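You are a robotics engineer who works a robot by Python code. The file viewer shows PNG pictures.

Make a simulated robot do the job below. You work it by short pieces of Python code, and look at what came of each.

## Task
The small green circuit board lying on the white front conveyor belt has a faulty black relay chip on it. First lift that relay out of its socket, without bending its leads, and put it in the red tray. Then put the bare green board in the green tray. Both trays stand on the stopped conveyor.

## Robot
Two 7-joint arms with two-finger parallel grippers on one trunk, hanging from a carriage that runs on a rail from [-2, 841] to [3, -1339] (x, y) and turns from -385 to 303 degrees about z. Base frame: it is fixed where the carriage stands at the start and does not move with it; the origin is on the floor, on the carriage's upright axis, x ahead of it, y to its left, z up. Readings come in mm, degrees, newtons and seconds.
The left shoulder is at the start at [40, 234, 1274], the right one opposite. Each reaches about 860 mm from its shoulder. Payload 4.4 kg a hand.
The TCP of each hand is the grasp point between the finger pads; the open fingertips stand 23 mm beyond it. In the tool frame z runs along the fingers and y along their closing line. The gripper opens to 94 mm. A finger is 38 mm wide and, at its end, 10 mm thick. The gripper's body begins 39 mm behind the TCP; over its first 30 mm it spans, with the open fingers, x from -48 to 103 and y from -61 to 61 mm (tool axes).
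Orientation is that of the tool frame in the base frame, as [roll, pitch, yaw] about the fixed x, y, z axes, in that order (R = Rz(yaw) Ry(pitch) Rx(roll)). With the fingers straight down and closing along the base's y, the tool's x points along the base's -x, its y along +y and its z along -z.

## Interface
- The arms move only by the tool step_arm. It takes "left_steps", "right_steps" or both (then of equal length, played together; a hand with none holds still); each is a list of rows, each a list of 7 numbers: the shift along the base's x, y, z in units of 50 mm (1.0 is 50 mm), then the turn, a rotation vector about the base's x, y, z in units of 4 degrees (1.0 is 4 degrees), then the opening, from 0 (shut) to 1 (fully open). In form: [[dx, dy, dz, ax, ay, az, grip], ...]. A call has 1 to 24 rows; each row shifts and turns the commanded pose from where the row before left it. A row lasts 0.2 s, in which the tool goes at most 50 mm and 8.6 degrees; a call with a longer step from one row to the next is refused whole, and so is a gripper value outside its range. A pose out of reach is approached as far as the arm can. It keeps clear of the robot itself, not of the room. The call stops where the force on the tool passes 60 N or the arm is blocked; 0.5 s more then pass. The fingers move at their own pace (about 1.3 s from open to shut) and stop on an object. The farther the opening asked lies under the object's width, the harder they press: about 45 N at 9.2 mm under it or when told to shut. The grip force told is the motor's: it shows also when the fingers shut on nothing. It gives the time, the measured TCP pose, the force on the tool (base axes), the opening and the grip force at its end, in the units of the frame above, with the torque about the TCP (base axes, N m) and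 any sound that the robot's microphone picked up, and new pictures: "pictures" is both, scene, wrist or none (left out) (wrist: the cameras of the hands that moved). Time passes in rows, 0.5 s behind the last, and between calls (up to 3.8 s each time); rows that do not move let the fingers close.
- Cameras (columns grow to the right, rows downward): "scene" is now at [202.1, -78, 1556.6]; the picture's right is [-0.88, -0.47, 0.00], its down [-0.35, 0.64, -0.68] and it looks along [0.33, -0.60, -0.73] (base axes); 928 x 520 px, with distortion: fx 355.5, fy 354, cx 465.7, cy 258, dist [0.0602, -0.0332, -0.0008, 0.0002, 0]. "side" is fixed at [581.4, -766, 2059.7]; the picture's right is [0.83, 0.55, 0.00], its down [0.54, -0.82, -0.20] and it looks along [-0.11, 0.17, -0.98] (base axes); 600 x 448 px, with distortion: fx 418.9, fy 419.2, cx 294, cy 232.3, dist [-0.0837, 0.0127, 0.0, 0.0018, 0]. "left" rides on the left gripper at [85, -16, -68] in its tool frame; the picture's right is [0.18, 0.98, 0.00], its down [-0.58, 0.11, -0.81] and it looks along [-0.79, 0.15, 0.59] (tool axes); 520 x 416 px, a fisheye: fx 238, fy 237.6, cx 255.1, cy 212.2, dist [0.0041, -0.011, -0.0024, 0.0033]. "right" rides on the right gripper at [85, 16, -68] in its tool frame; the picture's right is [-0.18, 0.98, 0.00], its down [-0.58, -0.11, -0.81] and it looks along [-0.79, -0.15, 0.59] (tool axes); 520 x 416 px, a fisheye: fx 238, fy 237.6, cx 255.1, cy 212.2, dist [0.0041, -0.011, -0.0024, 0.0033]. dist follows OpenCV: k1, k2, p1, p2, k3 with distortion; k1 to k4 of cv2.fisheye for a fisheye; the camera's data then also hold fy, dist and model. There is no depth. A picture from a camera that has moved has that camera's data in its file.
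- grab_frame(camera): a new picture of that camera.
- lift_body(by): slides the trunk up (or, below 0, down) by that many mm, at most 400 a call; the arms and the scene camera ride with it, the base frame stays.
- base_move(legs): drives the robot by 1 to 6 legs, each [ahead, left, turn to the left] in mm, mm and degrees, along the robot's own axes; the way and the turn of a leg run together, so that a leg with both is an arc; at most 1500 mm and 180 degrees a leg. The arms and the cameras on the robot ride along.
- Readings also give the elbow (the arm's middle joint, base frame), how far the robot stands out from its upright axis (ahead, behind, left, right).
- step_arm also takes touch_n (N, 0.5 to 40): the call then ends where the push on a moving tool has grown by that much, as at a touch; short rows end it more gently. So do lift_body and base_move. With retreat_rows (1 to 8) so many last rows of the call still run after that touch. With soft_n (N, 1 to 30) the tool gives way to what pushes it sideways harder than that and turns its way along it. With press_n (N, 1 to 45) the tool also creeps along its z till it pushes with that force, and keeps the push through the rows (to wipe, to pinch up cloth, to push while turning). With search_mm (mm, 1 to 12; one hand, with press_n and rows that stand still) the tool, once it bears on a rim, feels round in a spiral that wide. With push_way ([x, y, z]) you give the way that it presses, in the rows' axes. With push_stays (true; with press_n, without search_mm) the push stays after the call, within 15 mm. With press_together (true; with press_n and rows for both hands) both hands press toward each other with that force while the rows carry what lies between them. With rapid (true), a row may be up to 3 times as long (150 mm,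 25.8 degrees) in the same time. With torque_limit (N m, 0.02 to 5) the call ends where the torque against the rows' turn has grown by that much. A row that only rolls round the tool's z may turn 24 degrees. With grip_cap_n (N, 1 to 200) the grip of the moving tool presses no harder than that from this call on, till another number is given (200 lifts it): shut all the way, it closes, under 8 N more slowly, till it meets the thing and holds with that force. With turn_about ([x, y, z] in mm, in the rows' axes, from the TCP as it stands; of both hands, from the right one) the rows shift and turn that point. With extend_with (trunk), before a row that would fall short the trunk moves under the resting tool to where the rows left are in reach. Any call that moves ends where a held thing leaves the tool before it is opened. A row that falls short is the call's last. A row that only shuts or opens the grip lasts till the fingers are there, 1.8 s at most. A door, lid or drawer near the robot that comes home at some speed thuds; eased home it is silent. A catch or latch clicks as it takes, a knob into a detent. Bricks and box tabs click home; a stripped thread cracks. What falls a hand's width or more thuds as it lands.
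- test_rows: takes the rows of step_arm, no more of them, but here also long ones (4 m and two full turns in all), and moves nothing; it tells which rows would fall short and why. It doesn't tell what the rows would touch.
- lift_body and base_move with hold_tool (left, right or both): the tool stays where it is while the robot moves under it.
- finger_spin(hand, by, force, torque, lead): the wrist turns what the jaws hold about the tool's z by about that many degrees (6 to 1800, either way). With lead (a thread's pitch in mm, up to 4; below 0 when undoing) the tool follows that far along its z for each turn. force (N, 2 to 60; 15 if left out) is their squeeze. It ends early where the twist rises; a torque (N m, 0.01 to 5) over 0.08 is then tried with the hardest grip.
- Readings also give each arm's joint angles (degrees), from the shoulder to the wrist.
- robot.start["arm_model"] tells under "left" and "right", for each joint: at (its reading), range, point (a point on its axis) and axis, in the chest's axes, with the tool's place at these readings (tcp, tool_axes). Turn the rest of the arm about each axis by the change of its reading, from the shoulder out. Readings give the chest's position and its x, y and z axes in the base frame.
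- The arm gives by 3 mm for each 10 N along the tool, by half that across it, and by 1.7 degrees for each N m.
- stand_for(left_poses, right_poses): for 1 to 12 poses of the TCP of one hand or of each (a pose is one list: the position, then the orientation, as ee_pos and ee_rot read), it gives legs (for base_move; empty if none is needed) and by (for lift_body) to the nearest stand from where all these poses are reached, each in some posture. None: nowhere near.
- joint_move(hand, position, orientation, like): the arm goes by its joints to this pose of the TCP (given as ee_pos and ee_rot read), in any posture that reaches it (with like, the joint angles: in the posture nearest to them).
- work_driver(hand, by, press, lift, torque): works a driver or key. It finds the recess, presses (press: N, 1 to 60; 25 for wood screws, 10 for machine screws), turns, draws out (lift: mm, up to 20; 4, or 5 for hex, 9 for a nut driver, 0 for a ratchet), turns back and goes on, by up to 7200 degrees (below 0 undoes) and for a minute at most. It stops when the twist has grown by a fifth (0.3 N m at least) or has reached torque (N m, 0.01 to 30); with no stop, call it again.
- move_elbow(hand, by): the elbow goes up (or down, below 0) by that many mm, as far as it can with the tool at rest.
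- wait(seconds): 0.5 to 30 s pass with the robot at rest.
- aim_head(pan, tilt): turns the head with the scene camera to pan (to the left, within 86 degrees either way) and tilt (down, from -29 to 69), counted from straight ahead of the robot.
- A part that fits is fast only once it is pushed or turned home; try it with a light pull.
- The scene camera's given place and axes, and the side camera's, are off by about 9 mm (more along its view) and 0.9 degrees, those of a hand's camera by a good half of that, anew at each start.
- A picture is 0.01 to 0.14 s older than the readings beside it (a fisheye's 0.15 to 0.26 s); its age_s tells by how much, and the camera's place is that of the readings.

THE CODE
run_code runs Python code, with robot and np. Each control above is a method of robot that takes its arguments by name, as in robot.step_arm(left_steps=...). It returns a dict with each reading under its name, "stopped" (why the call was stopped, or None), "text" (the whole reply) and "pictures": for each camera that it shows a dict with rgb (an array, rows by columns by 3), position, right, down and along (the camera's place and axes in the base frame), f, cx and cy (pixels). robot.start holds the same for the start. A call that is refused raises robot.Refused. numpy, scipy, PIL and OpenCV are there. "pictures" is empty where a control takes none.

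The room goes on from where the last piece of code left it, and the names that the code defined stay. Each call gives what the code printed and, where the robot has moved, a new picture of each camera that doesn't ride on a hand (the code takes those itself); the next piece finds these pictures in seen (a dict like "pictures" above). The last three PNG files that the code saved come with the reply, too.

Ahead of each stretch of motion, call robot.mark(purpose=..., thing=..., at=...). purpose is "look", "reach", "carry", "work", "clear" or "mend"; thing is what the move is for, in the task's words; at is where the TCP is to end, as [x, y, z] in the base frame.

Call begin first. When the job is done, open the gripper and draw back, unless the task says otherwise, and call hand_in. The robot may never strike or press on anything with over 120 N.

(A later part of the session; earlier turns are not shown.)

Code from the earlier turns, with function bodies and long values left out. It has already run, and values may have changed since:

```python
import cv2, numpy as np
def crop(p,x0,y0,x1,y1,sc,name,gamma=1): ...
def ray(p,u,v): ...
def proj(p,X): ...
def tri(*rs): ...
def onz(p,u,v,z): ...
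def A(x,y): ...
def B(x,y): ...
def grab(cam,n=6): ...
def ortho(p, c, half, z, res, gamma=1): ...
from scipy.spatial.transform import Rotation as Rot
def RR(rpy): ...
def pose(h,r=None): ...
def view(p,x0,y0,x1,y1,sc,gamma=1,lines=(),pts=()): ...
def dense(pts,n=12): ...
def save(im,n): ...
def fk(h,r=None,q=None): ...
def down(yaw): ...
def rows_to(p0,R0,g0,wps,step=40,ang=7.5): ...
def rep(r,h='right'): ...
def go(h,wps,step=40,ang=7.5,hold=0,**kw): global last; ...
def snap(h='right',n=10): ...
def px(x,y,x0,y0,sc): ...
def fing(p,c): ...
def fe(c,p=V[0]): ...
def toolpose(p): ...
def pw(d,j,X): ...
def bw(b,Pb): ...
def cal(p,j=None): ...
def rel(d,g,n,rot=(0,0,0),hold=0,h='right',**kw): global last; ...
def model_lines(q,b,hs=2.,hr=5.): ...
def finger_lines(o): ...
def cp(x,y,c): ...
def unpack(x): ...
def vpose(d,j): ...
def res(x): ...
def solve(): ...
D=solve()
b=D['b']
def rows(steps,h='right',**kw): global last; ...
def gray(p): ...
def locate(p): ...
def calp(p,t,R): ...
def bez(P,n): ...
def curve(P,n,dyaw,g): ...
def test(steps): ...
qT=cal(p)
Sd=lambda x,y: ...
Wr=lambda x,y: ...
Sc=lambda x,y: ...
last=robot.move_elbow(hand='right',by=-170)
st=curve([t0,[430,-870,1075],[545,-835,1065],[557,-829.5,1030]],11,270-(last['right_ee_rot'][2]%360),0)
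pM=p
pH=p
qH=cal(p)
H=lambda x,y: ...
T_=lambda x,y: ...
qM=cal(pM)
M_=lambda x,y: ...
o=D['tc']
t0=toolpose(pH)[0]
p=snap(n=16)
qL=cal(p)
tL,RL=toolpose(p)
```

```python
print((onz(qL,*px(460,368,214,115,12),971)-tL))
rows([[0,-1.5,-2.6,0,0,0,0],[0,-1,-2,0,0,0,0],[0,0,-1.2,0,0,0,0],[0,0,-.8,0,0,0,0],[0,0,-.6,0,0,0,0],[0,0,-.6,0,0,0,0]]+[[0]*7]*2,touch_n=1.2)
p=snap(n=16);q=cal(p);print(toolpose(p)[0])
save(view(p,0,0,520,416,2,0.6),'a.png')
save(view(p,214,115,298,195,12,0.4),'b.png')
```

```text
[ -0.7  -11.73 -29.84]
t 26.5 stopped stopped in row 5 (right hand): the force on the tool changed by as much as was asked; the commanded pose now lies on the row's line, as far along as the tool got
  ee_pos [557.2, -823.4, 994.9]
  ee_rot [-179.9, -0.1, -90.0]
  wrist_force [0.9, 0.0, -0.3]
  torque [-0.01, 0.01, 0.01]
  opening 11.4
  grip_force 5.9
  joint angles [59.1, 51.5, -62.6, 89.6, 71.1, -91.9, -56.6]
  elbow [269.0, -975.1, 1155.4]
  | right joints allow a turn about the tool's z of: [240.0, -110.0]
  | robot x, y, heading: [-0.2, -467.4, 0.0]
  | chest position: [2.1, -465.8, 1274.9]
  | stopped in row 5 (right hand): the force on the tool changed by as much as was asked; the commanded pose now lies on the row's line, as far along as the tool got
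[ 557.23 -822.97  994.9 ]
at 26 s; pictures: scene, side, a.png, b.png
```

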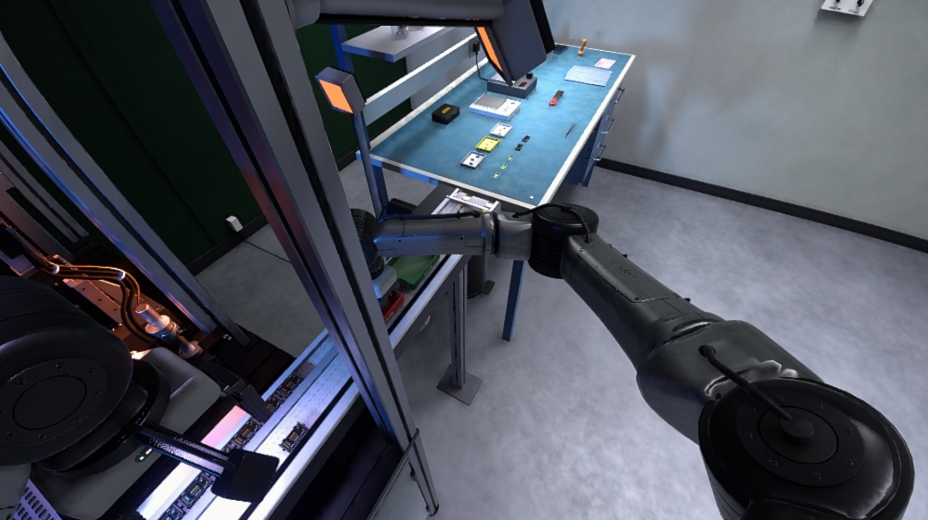

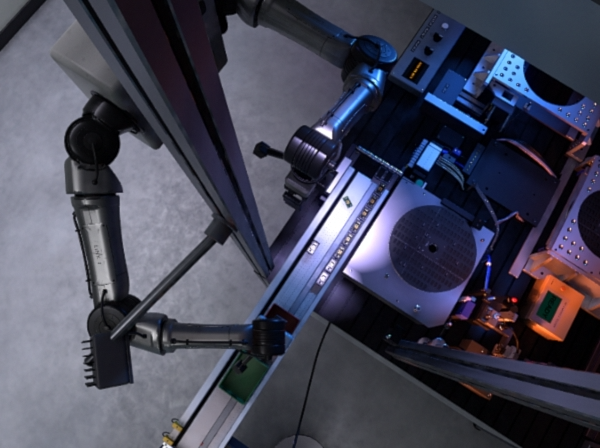

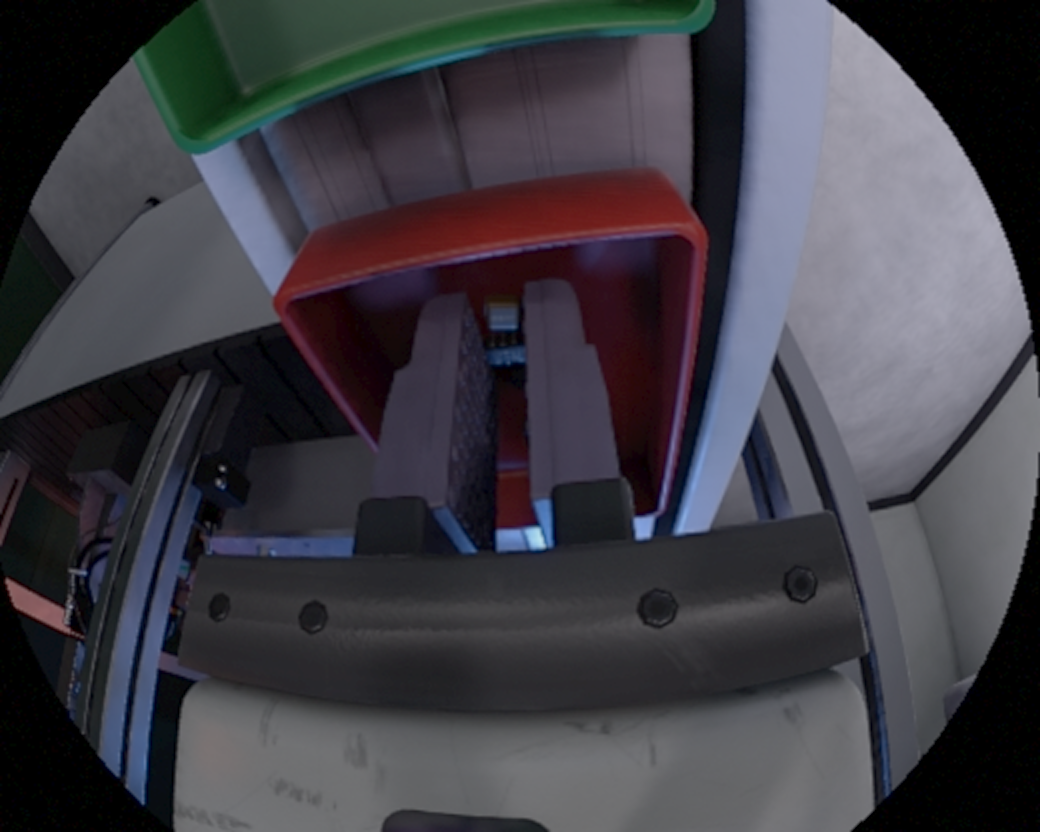

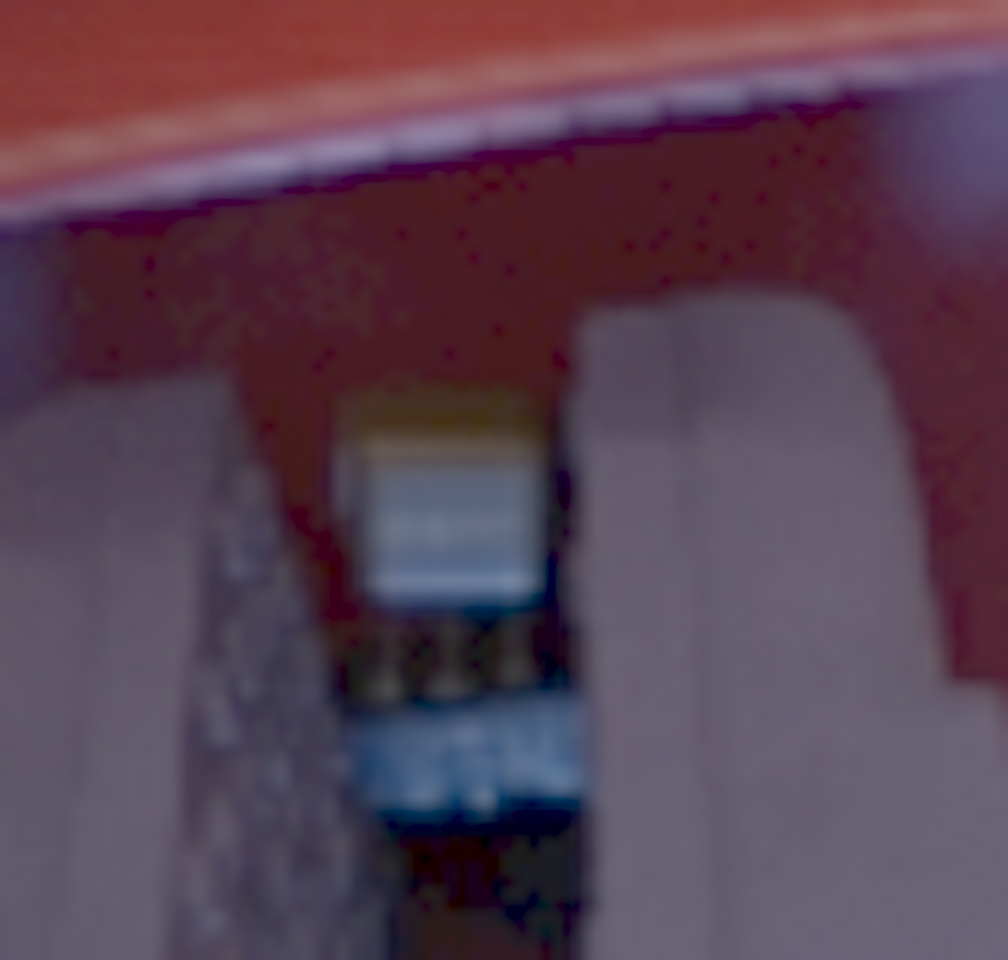

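```python
pK=p;qK=cal(p);tK,RK=toolpose(p)
L_=lambda x,y:ray(qL,*px(x,y,214,115,12));K_=lambda x,y:ray(qK,*px(x,y,214,115,12))
for rs in [(L_(460,368),K_(452,520)),(H(578,474),K_(452,520)),(H(578,474),L_(460,368),K_(452,520)),(H(572,425),L_(455,240),K_(445,385)),(H(578,510),L_(460,448),K_(452,600))]:
    X,e=tri(*rs);print(X,(X-tK)@RK,e)
def cen(p,c):
    im=p['rgb'].astype(float);u,v=c;w=im[v-10:v+10,u-9:u+8,1];return w
save(np.hstack([ortho(q_,(557,-830),25,973,0.1,0.45) for q_ in (qH,qL,qK)]),'a.png')
save(np.vstack([ortho(q_,(557,-830),90,969,0.15,0.45)[450:750] for q_ in (qH,qL,qK)]),'b.png')
```

```text
[ 557.99 -824.94  963.04] [ 1.91 -0.67 31.86] [0.8, 0.8]
[ 556.62 -834.15  973.85] [11.15  0.67 21.06] [0.3, 0.3]
[ 556.25 -833.86  974.01] [10.85  1.03 20.9 ] [0.3, 1.0, 0.7]
[ 556.21 -836.05  968.43] [13.04  1.09 26.49] [0.5, 1.1, 0.7]
[ 557.19 -828.95  972.97] [ 5.95  0.1  21.94] [0.2, 0.9, 0.8]
at 26 s; pictures: a.png, b.png
```

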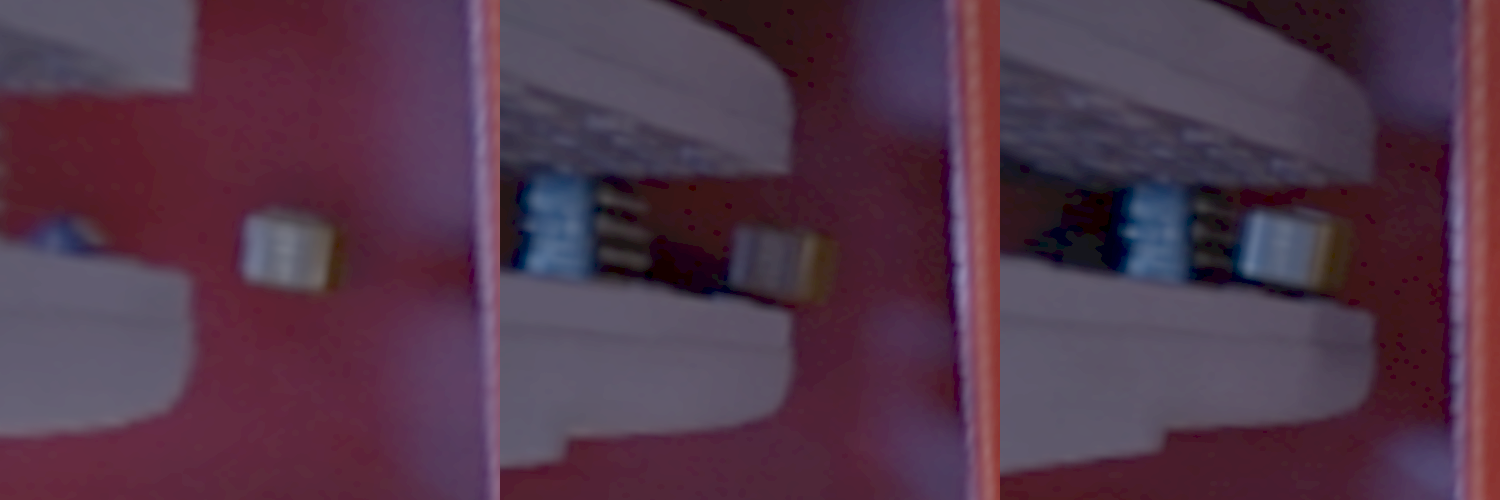

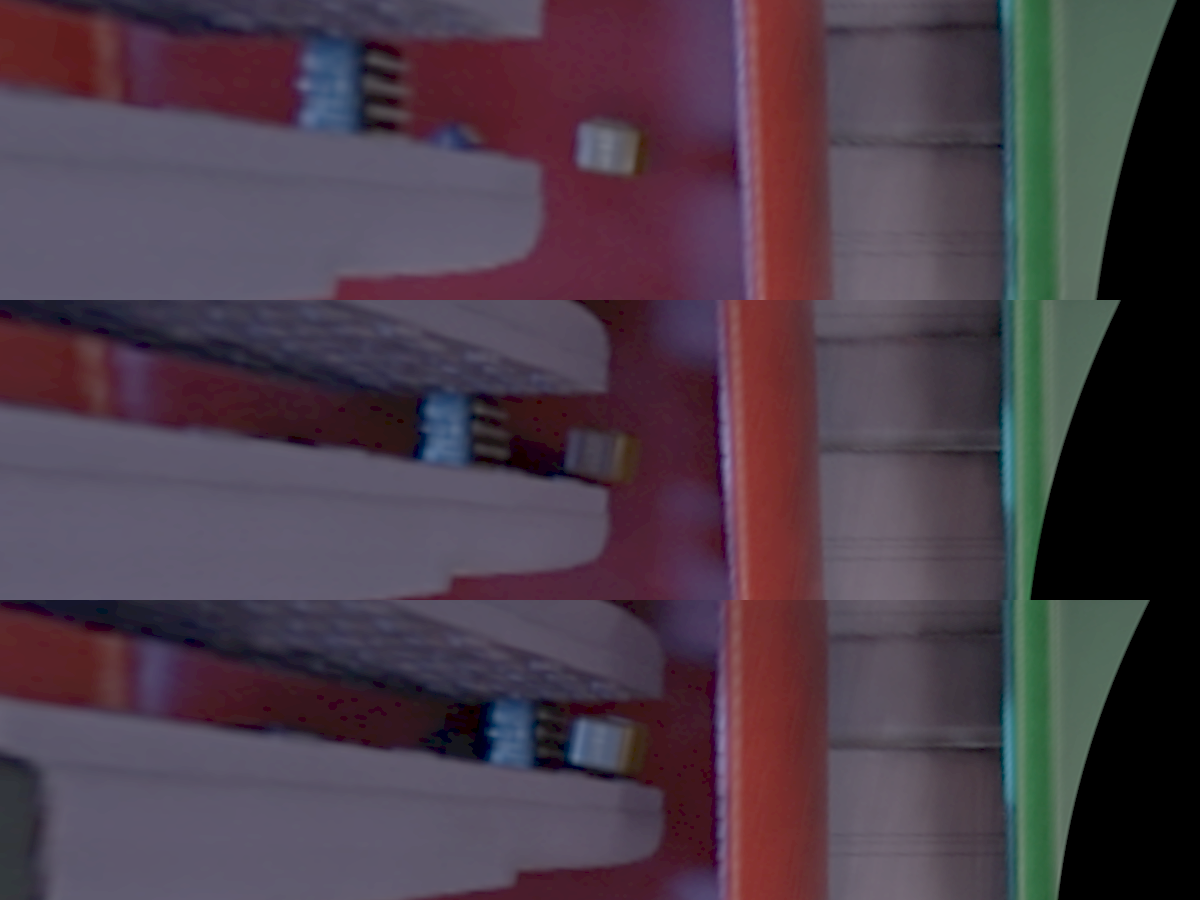

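```python
robot.mark(purpose='clear',thing='black relay chip',at=[557,-823,1035])
g=19/94
rows([[0]*6+[g],[0]*6+[g],[0,0,6,0,0,0,g],[0,0,14,0,0,0,g],[0,0,20,0,0,0,28/94]])
p=snap(n=16)
save(view(p,0,0,520,416,2,0.6),'a.png')
save(view(p,214,100,298,185,12,0.45),'b.png')
```

```text
t 28.4 stopped None
  ee_pos [557.3, -823.7, 1036.0]
  ee_rot [-180.0, 0.2, -90.1]
  wrist_force [1.3, -0.2, 0.0]
  torque [0.02, 0.02, -0.02]
  opening 28.0
  grip_force 0.1
  joint angles [62.1, 52.1, -60.9, 91.0, 73.5, -96.2, -56.2]
  elbow [269.4, -982.0, 1168.6]
  | right joints allow a turn about the tool's z of: [230.0, -110.0]
  | robot x, y, heading: [-0.2, -467.4, 0.0]
  | chest position: [1.9, -465.7, 1274.9]
at 28 s; pictures: scene, side, a.png, b.png
```

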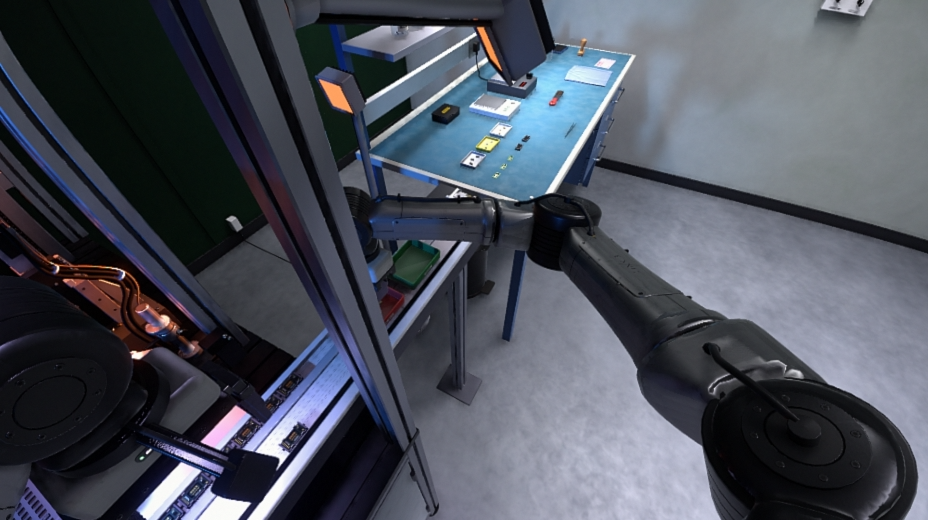

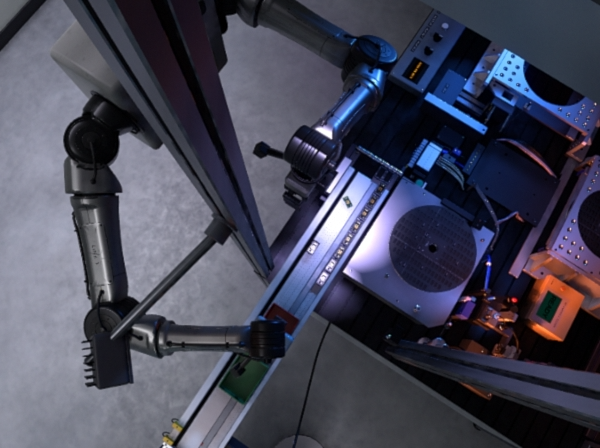

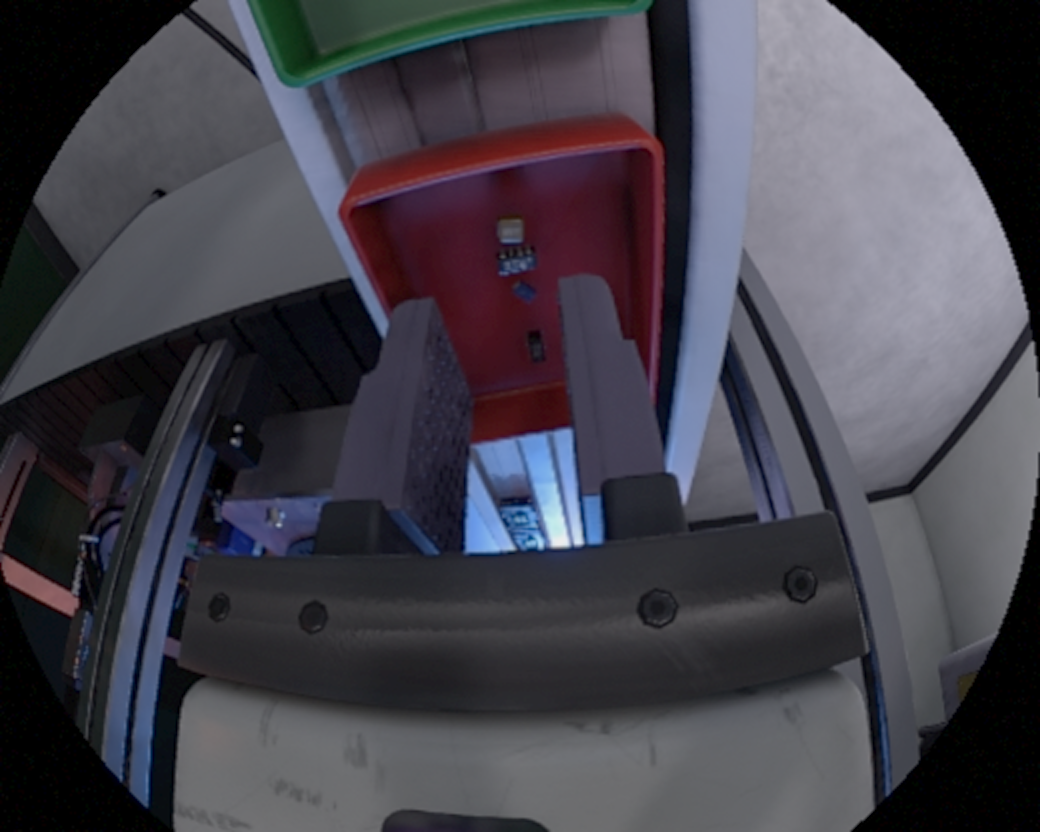

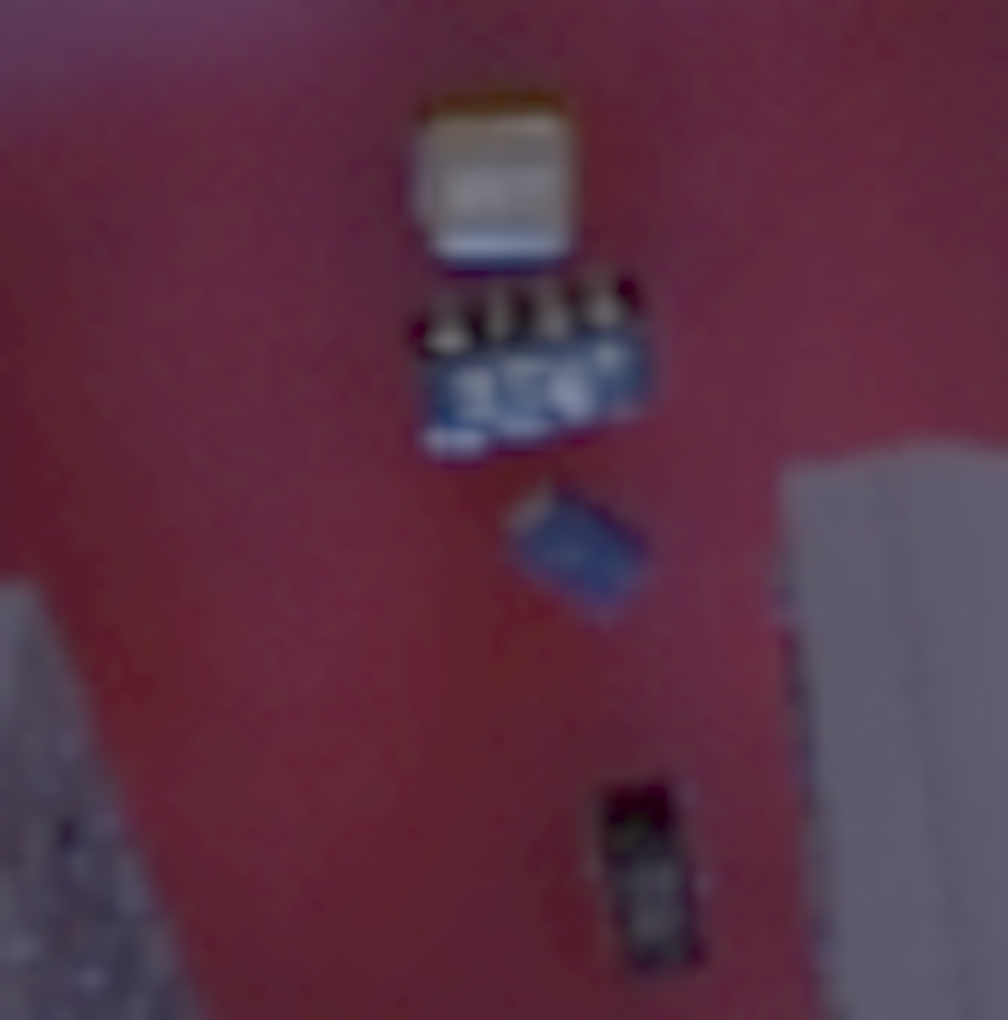

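```python
g=28/94
t0=pose('right')[0]
st=curve([t0,[545,-832,1066],[430,-868,1075],[292,-860,1075]],9,-55,g)
test(st)
robot.mark(purpose='clear',thing='black relay chip',at=[292,-860,1075])
rows(st)
if last['stopped'] is None and last['right_ee_pos'][0]<305:
    robot.mark(purpose='reach',thing='green circuit board',at=[292,-490,1075])
    last=robot.base_move(legs=[[0,370,0]]);rep(last)
    t0=pose('right')[0]
    st=curve([t0,[420,-430,1070],[515,-417,1060],[528,-416.6,1012]],12,150.3-(last['right_ee_rot'][2]%360),23/94)
    test(st);print(np.array(st))
```

```text
every row is in reach
t 30.7 stopped None
  ee_pos [290.7, -856.3, 1074.8]
  ee_rot [-179.8, 0.1, -145.2]
  wrist_force [0.1, 0.5, -0.2]
  torque [-0.01, 0.01, -0.01]
  opening 28.0
  grip_force 0.1
  joint angles [44.9, 94.4, -55.2, 141.1, 83.7, -81.1, 13.5]
  elbow [49.9, -1076.2, 1289.4]
  | right joints allow a turn about the tool's z of: [150.0, -180.0]
  | robot x, y, heading: [-0.2, -467.4, 0.0]
  | chest position: [2.2, -465.7, 1274.9]
t 33.3 stopped None
  ee_pos [288.3, -492.6, 1073.2]
  ee_rot [-179.7, 0.2, -145.4]
  wrist_force [1.2, 0.1, 0.7]
  torque [-0.02, 0.02, -0.02]
  opening 28.0
  grip_force 0.2
  joint angles [44.9, 94.4, -55.2, 141.0, 83.8, -81.1, 13.4]
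  elbow [51.5, -706.9, 1289.6]
  | robot x, y, heading: [-2.9, -103.8, -0.3]
  | chest position: [-0.9, -100.9, 1274.5]
every row is in reach
[[ 11.08   5.19  -0.29   0.     0.    -2.9    0.24]
 [ 16.3    7.36  -0.5    0.     0.    -4.24   0.24]
 [ 20.59   8.83  -0.8    0.     0.    -5.31   0.24]
 [ 23.92   9.61  -1.24   0.     0.    -6.12   0.24]
 [ 26.26   9.73  -1.88   0.     0.    -6.65   0.24]
 [ 27.54   9.27  -2.81   0.     0.    -6.92   0.24]
 [ 27.68   8.32  -4.11   0.     0.    -6.92   0.24]
 [ 26.53   6.96  -5.91   0.     0.    -6.65   0.24]
 [ 23.82   5.3   -8.3    0.     0.    -6.12   0.24]
 [ 19.08   3.44 -11.14   0.     0.    -5.31   0.24]
 [ 12.02   1.61 -13.04   0.     0.    -4.24   0.24]
 [  4.9    0.38 -11.17   0.     0.    -2.9    0.24]]
at 33 s; pictures: scene, side
```

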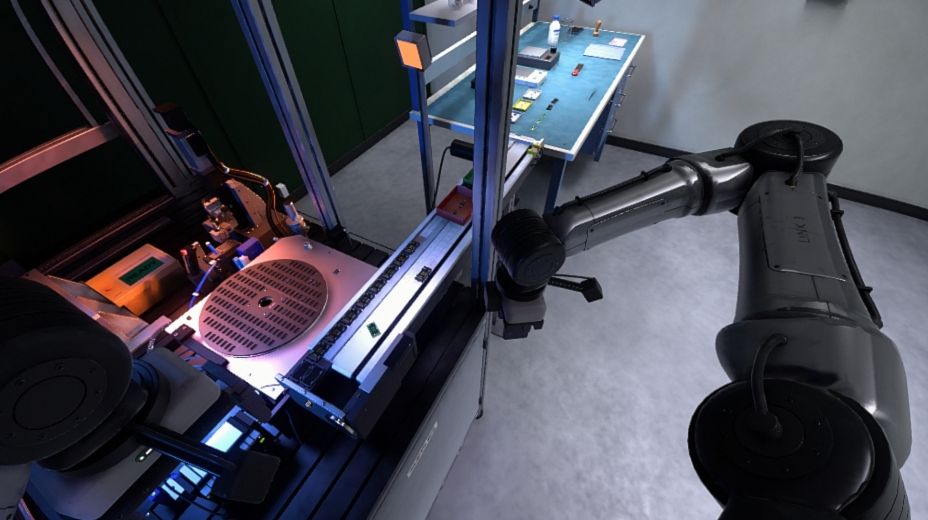

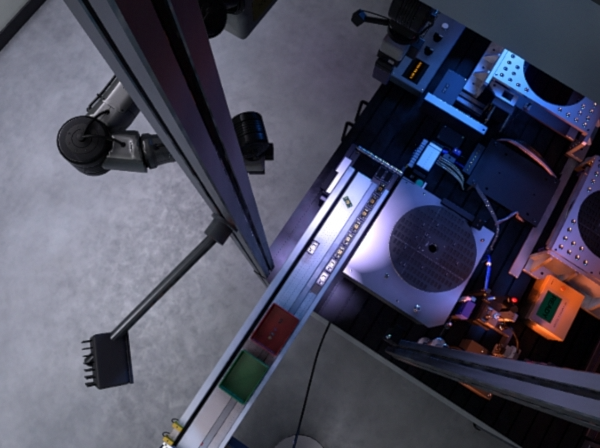

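```python
g=23/94
robot.mark(purpose='reach',thing='green circuit board',at=[528,-416.6,986])
rows(st+[[0]*6+[g]]*3)
p=snap(n=16);pB=p;qB=cal(p);tB,RB=toolpose(p);print(tB)
save(view(p,0,0,520,416,2,0.7),'a.png')
b2=b.copy();b2[:3]=[530.8,-418.3,963.2]
save(view(p,214,110,298,190,14,0.5,model_lines(qB,b2,2.1)[:3]),'b.png')
save(ortho(qB,(530,-417),60,962,0.12,0.7),'c.png')
```

```text
t 36.4 stopped None
  ee_pos [527.6, -416.6, 1013.1]
  ee_rot [-179.7, 0.1, 150.5]
  wrist_force [0.1, -0.1, -0.2]
  torque [0.0, 0.0, 0.03]
  opening 23.6
  grip_force 0.0
  joint angles [54.5, 49.6, -55.8, 98.8, 68.5, -98.7, 70.1]
  elbow [263.2, -603.3, 1132.4]
  | right joints allow a turn about the tool's z of: [110.0, -240.0]
  | robot x, y, heading: [-2.8, -103.3, -0.3]
  | chest position: [-0.0, -100.7, 1275.2]
[ 527.51 -416.71 1012.4 ]
at 36 s; pictures: scene, side, a.png, b.png, c.png
```

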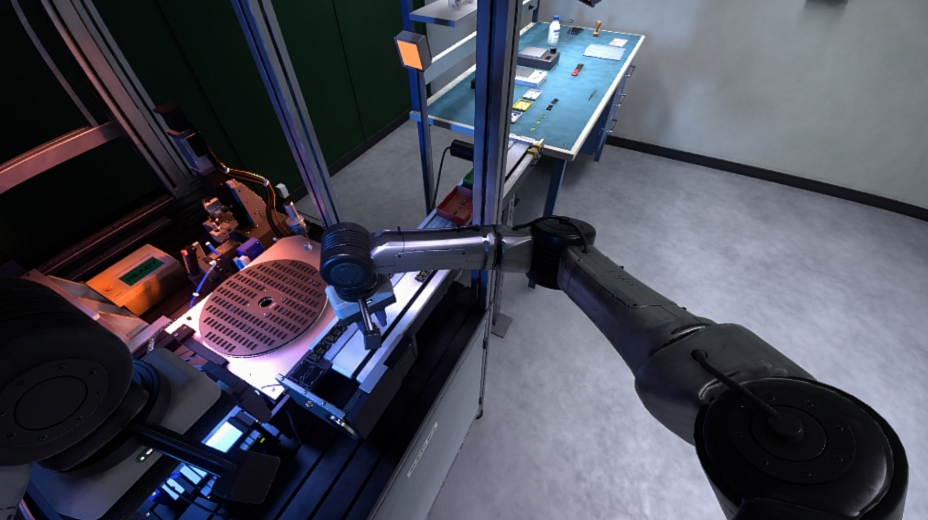

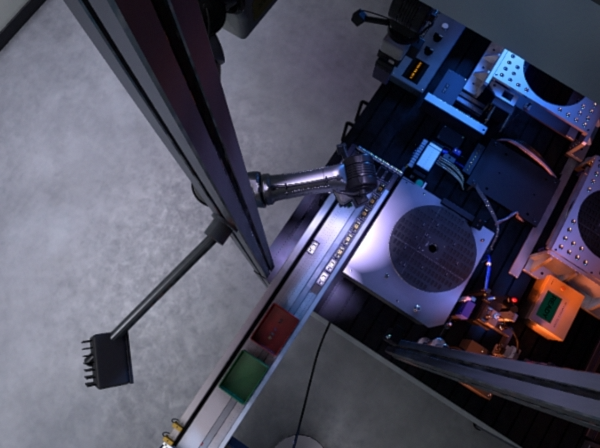

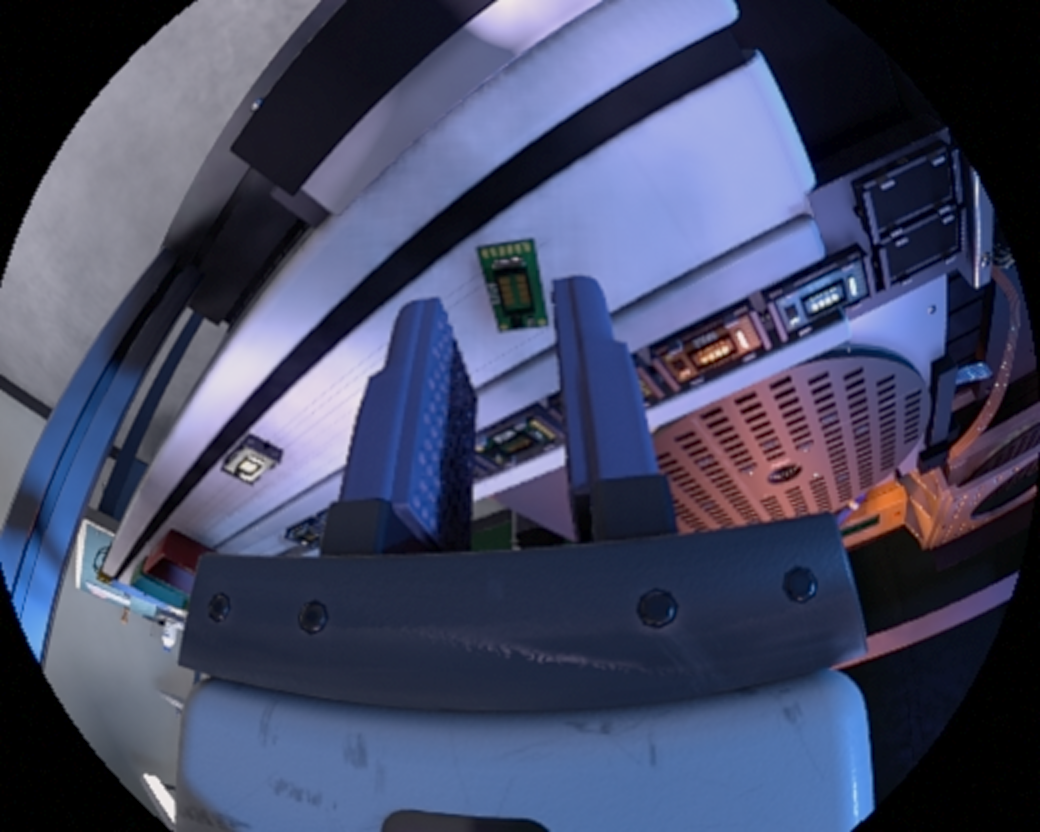

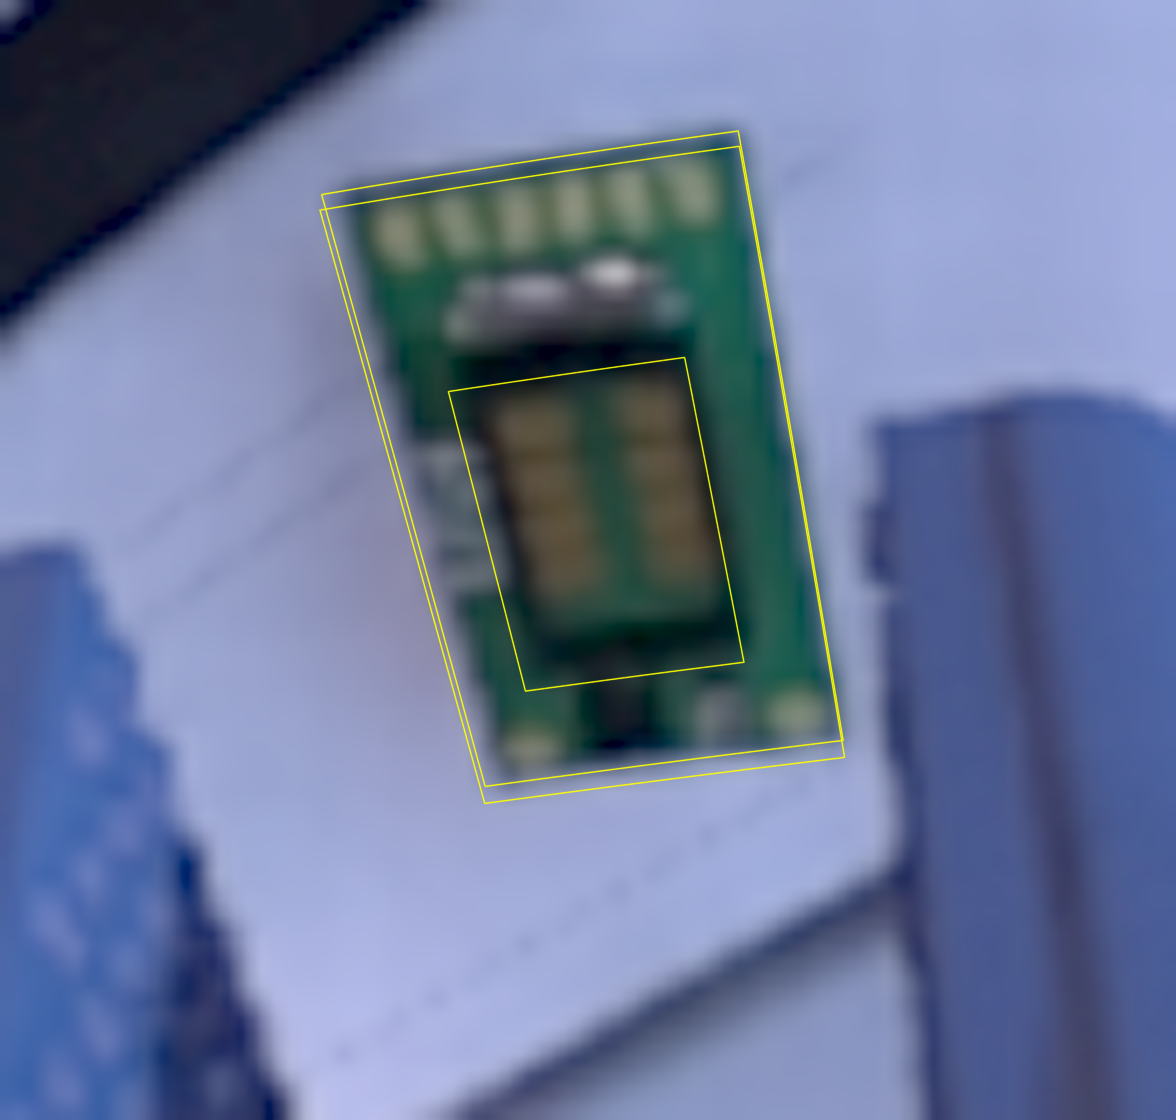

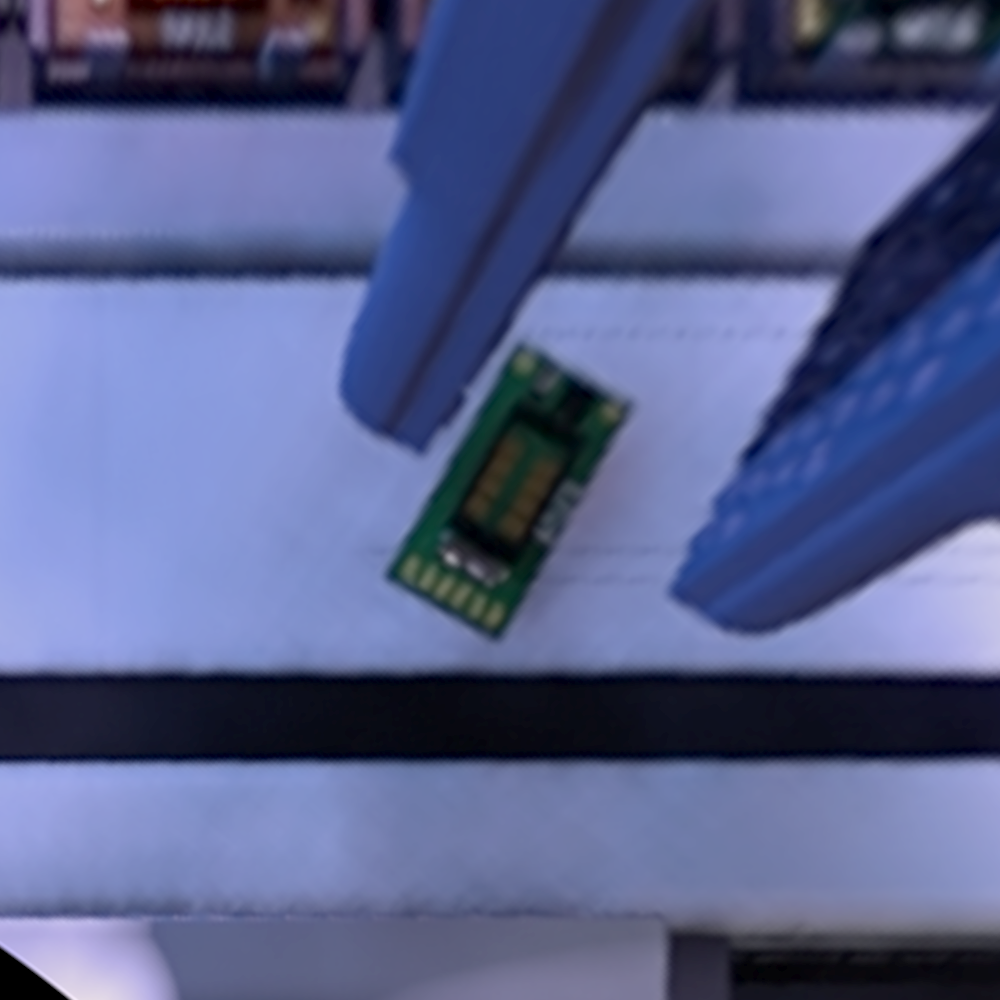

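```python
rv=np.degrees(Rot.from_matrix(down(150.2)@RB.T).as_rotvec());print(rv)
st=[[-.1,.25,-7,*(rv/3),g],[-.1,.25,-9,*(rv/3),g],[-.1,.2,-6,*(rv/3),g]]
rows(st+[[0,0,-2,0,0,0,g],[0,0,-1.2,0,0,0,g]]+[[0,0,-.8,0,0,0,g]]*6,touch_n=2.0)
p=snap(n=16);qB=cal(p);tB,RB=toolpose(p);print(tB)
save(view(p,0,0,520,416,2,0.7),'a.png')
b2[:3]=[530.6,-417.9,963.2]
save(view(p,204,125,310,215,12,0.45,model_lines(qB,b2,2.1)[:3]+finger_lines(p['open'])),'b.png')
```

```text
[ 0.35  0.04 -0.37]
t 39.0 stopped stopped in row 9 (right hand): the force on the tool changed by as much as was asked; the commanded pose now lies on the row's line, as far along as the tool got
  ee_pos [528.0, -416.8, 986.2]
  ee_rot [180.0, -0.2, 150.0]
  wrist_force [-0.1, 0.2, 0.6]
  torque [0.02, 0.02, 0.01]
  opening 23.6
  grip_force 0.1
  joint angles [52.3, 49.1, -56.3, 97.2, 67.1, -96.1, 69.5]
  elbow [259.4, -601.8, 1127.0]
  | right joints allow a turn about the tool's z of: [110.0, -240.0]
  | robot x, y, heading: [-2.8, -103.3, -0.3]
  | chest position: [-0.0, -100.7, 1275.1]
  | stopped in row 9 (right hand): the force on the tool changed by as much as was asked; the commanded pose now lies on the row's line, as far along as the tool got
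[ 527.65 -416.76  986.28]
at 39 s; pictures: scene, side, a.png, b.png
```

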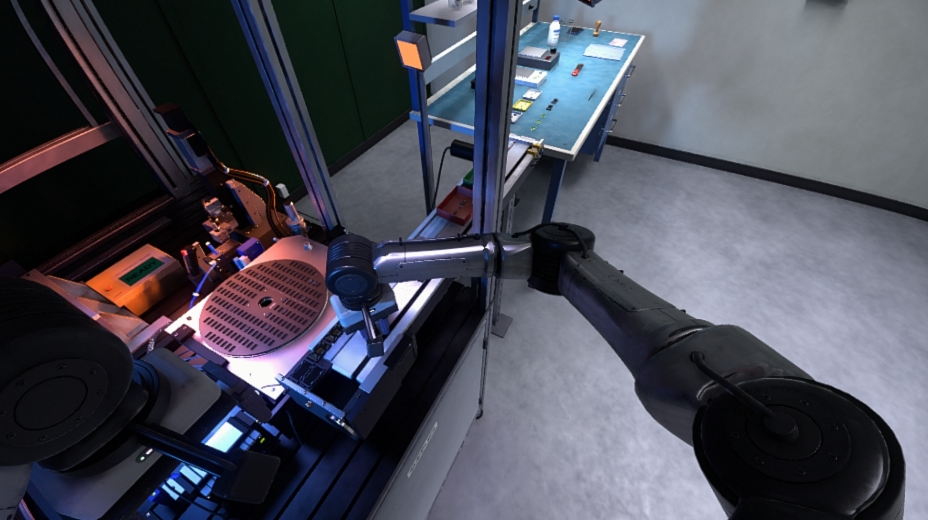

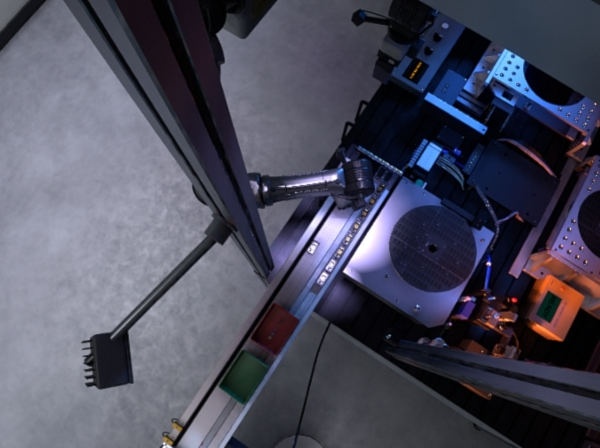

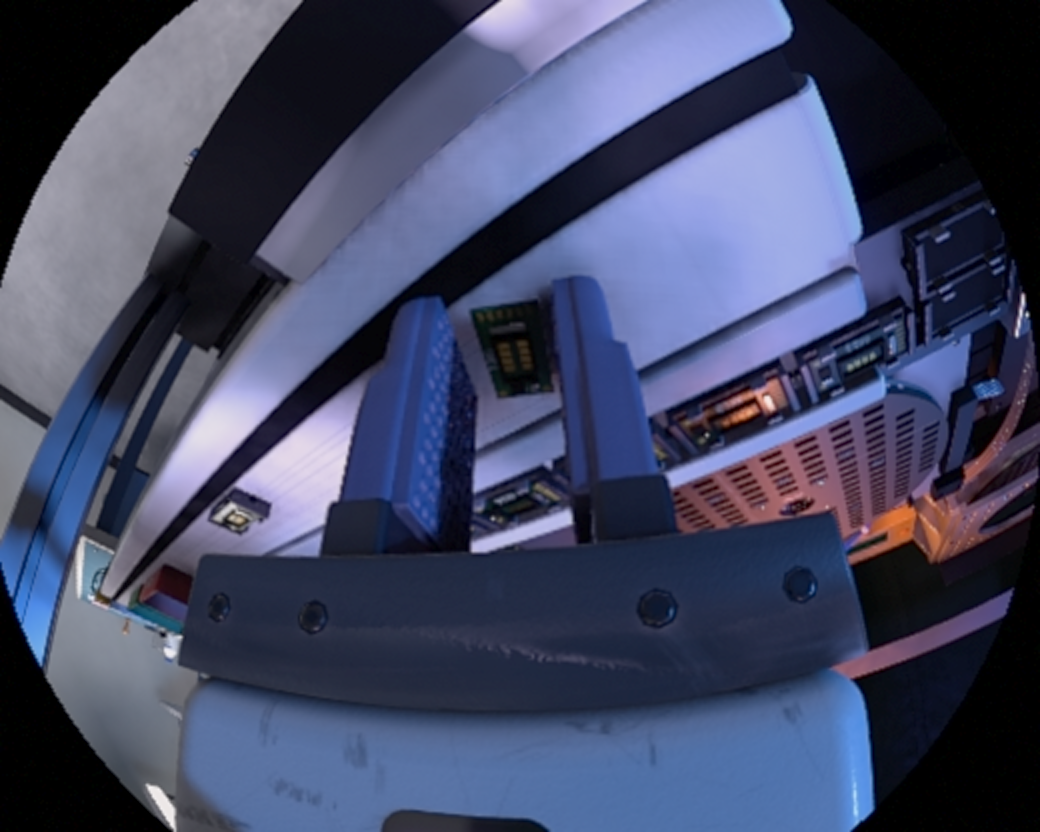

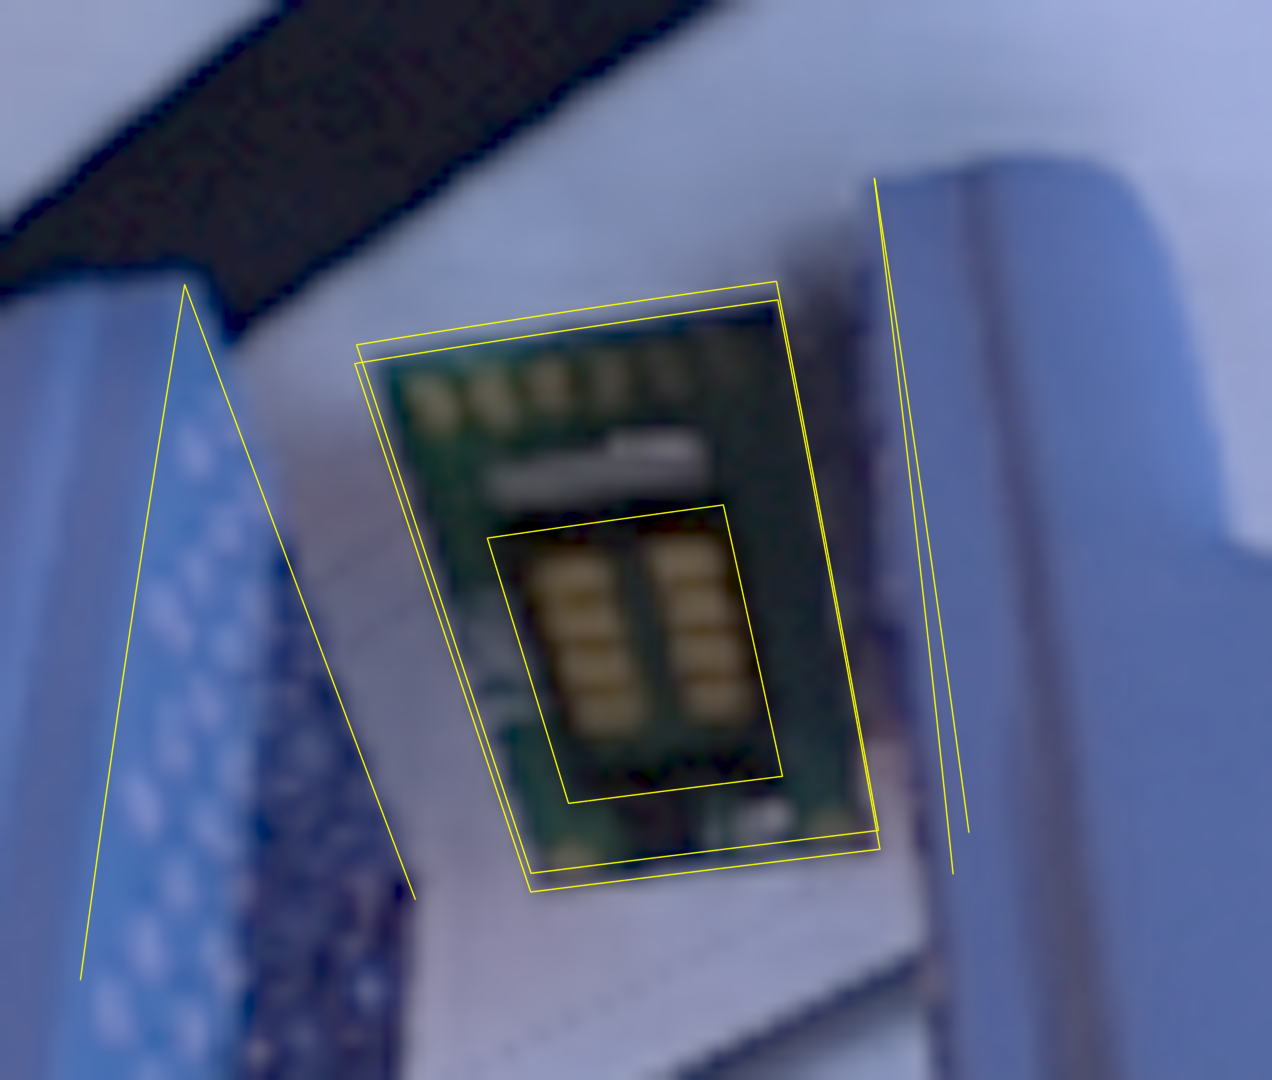

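```python
rows([[0]*7]*3,grip_cap_n=7)
p=snap(n=16);qB=cal(p);tB,RB=toolpose(p);print(tB)
save(view(p,204,125,310,215,12,0.45,model_lines(qB,b2,2.1)[:3]+finger_lines(p['open'])),'b.png')
```

```text
t 40.5 stopped None
  ee_pos [528.1, -416.8, 986.4]
  ee_rot [180.0, -0.2, 150.0]
  wrist_force [0.2, 0.0, -0.6]
  torque [-0.01, 0.0, 0.02]
  opening 9.3
  grip_force 19.5
  joint angles [52.3, 49.1, -56.3, 97.2, 67.1, -96.1, 69.5]
  elbow [259.4, -601.8, 1127.0]
  | right joints allow a turn about the tool's z of: [110.0, -240.0]
  | robot x, y, heading: [-2.8, -103.3, -0.3]
  | chest position: [0.1, -100.7, 1275.2]
[ 527.75 -416.76  986.54]
at 40 s; pictures: scene, side, b.png
```

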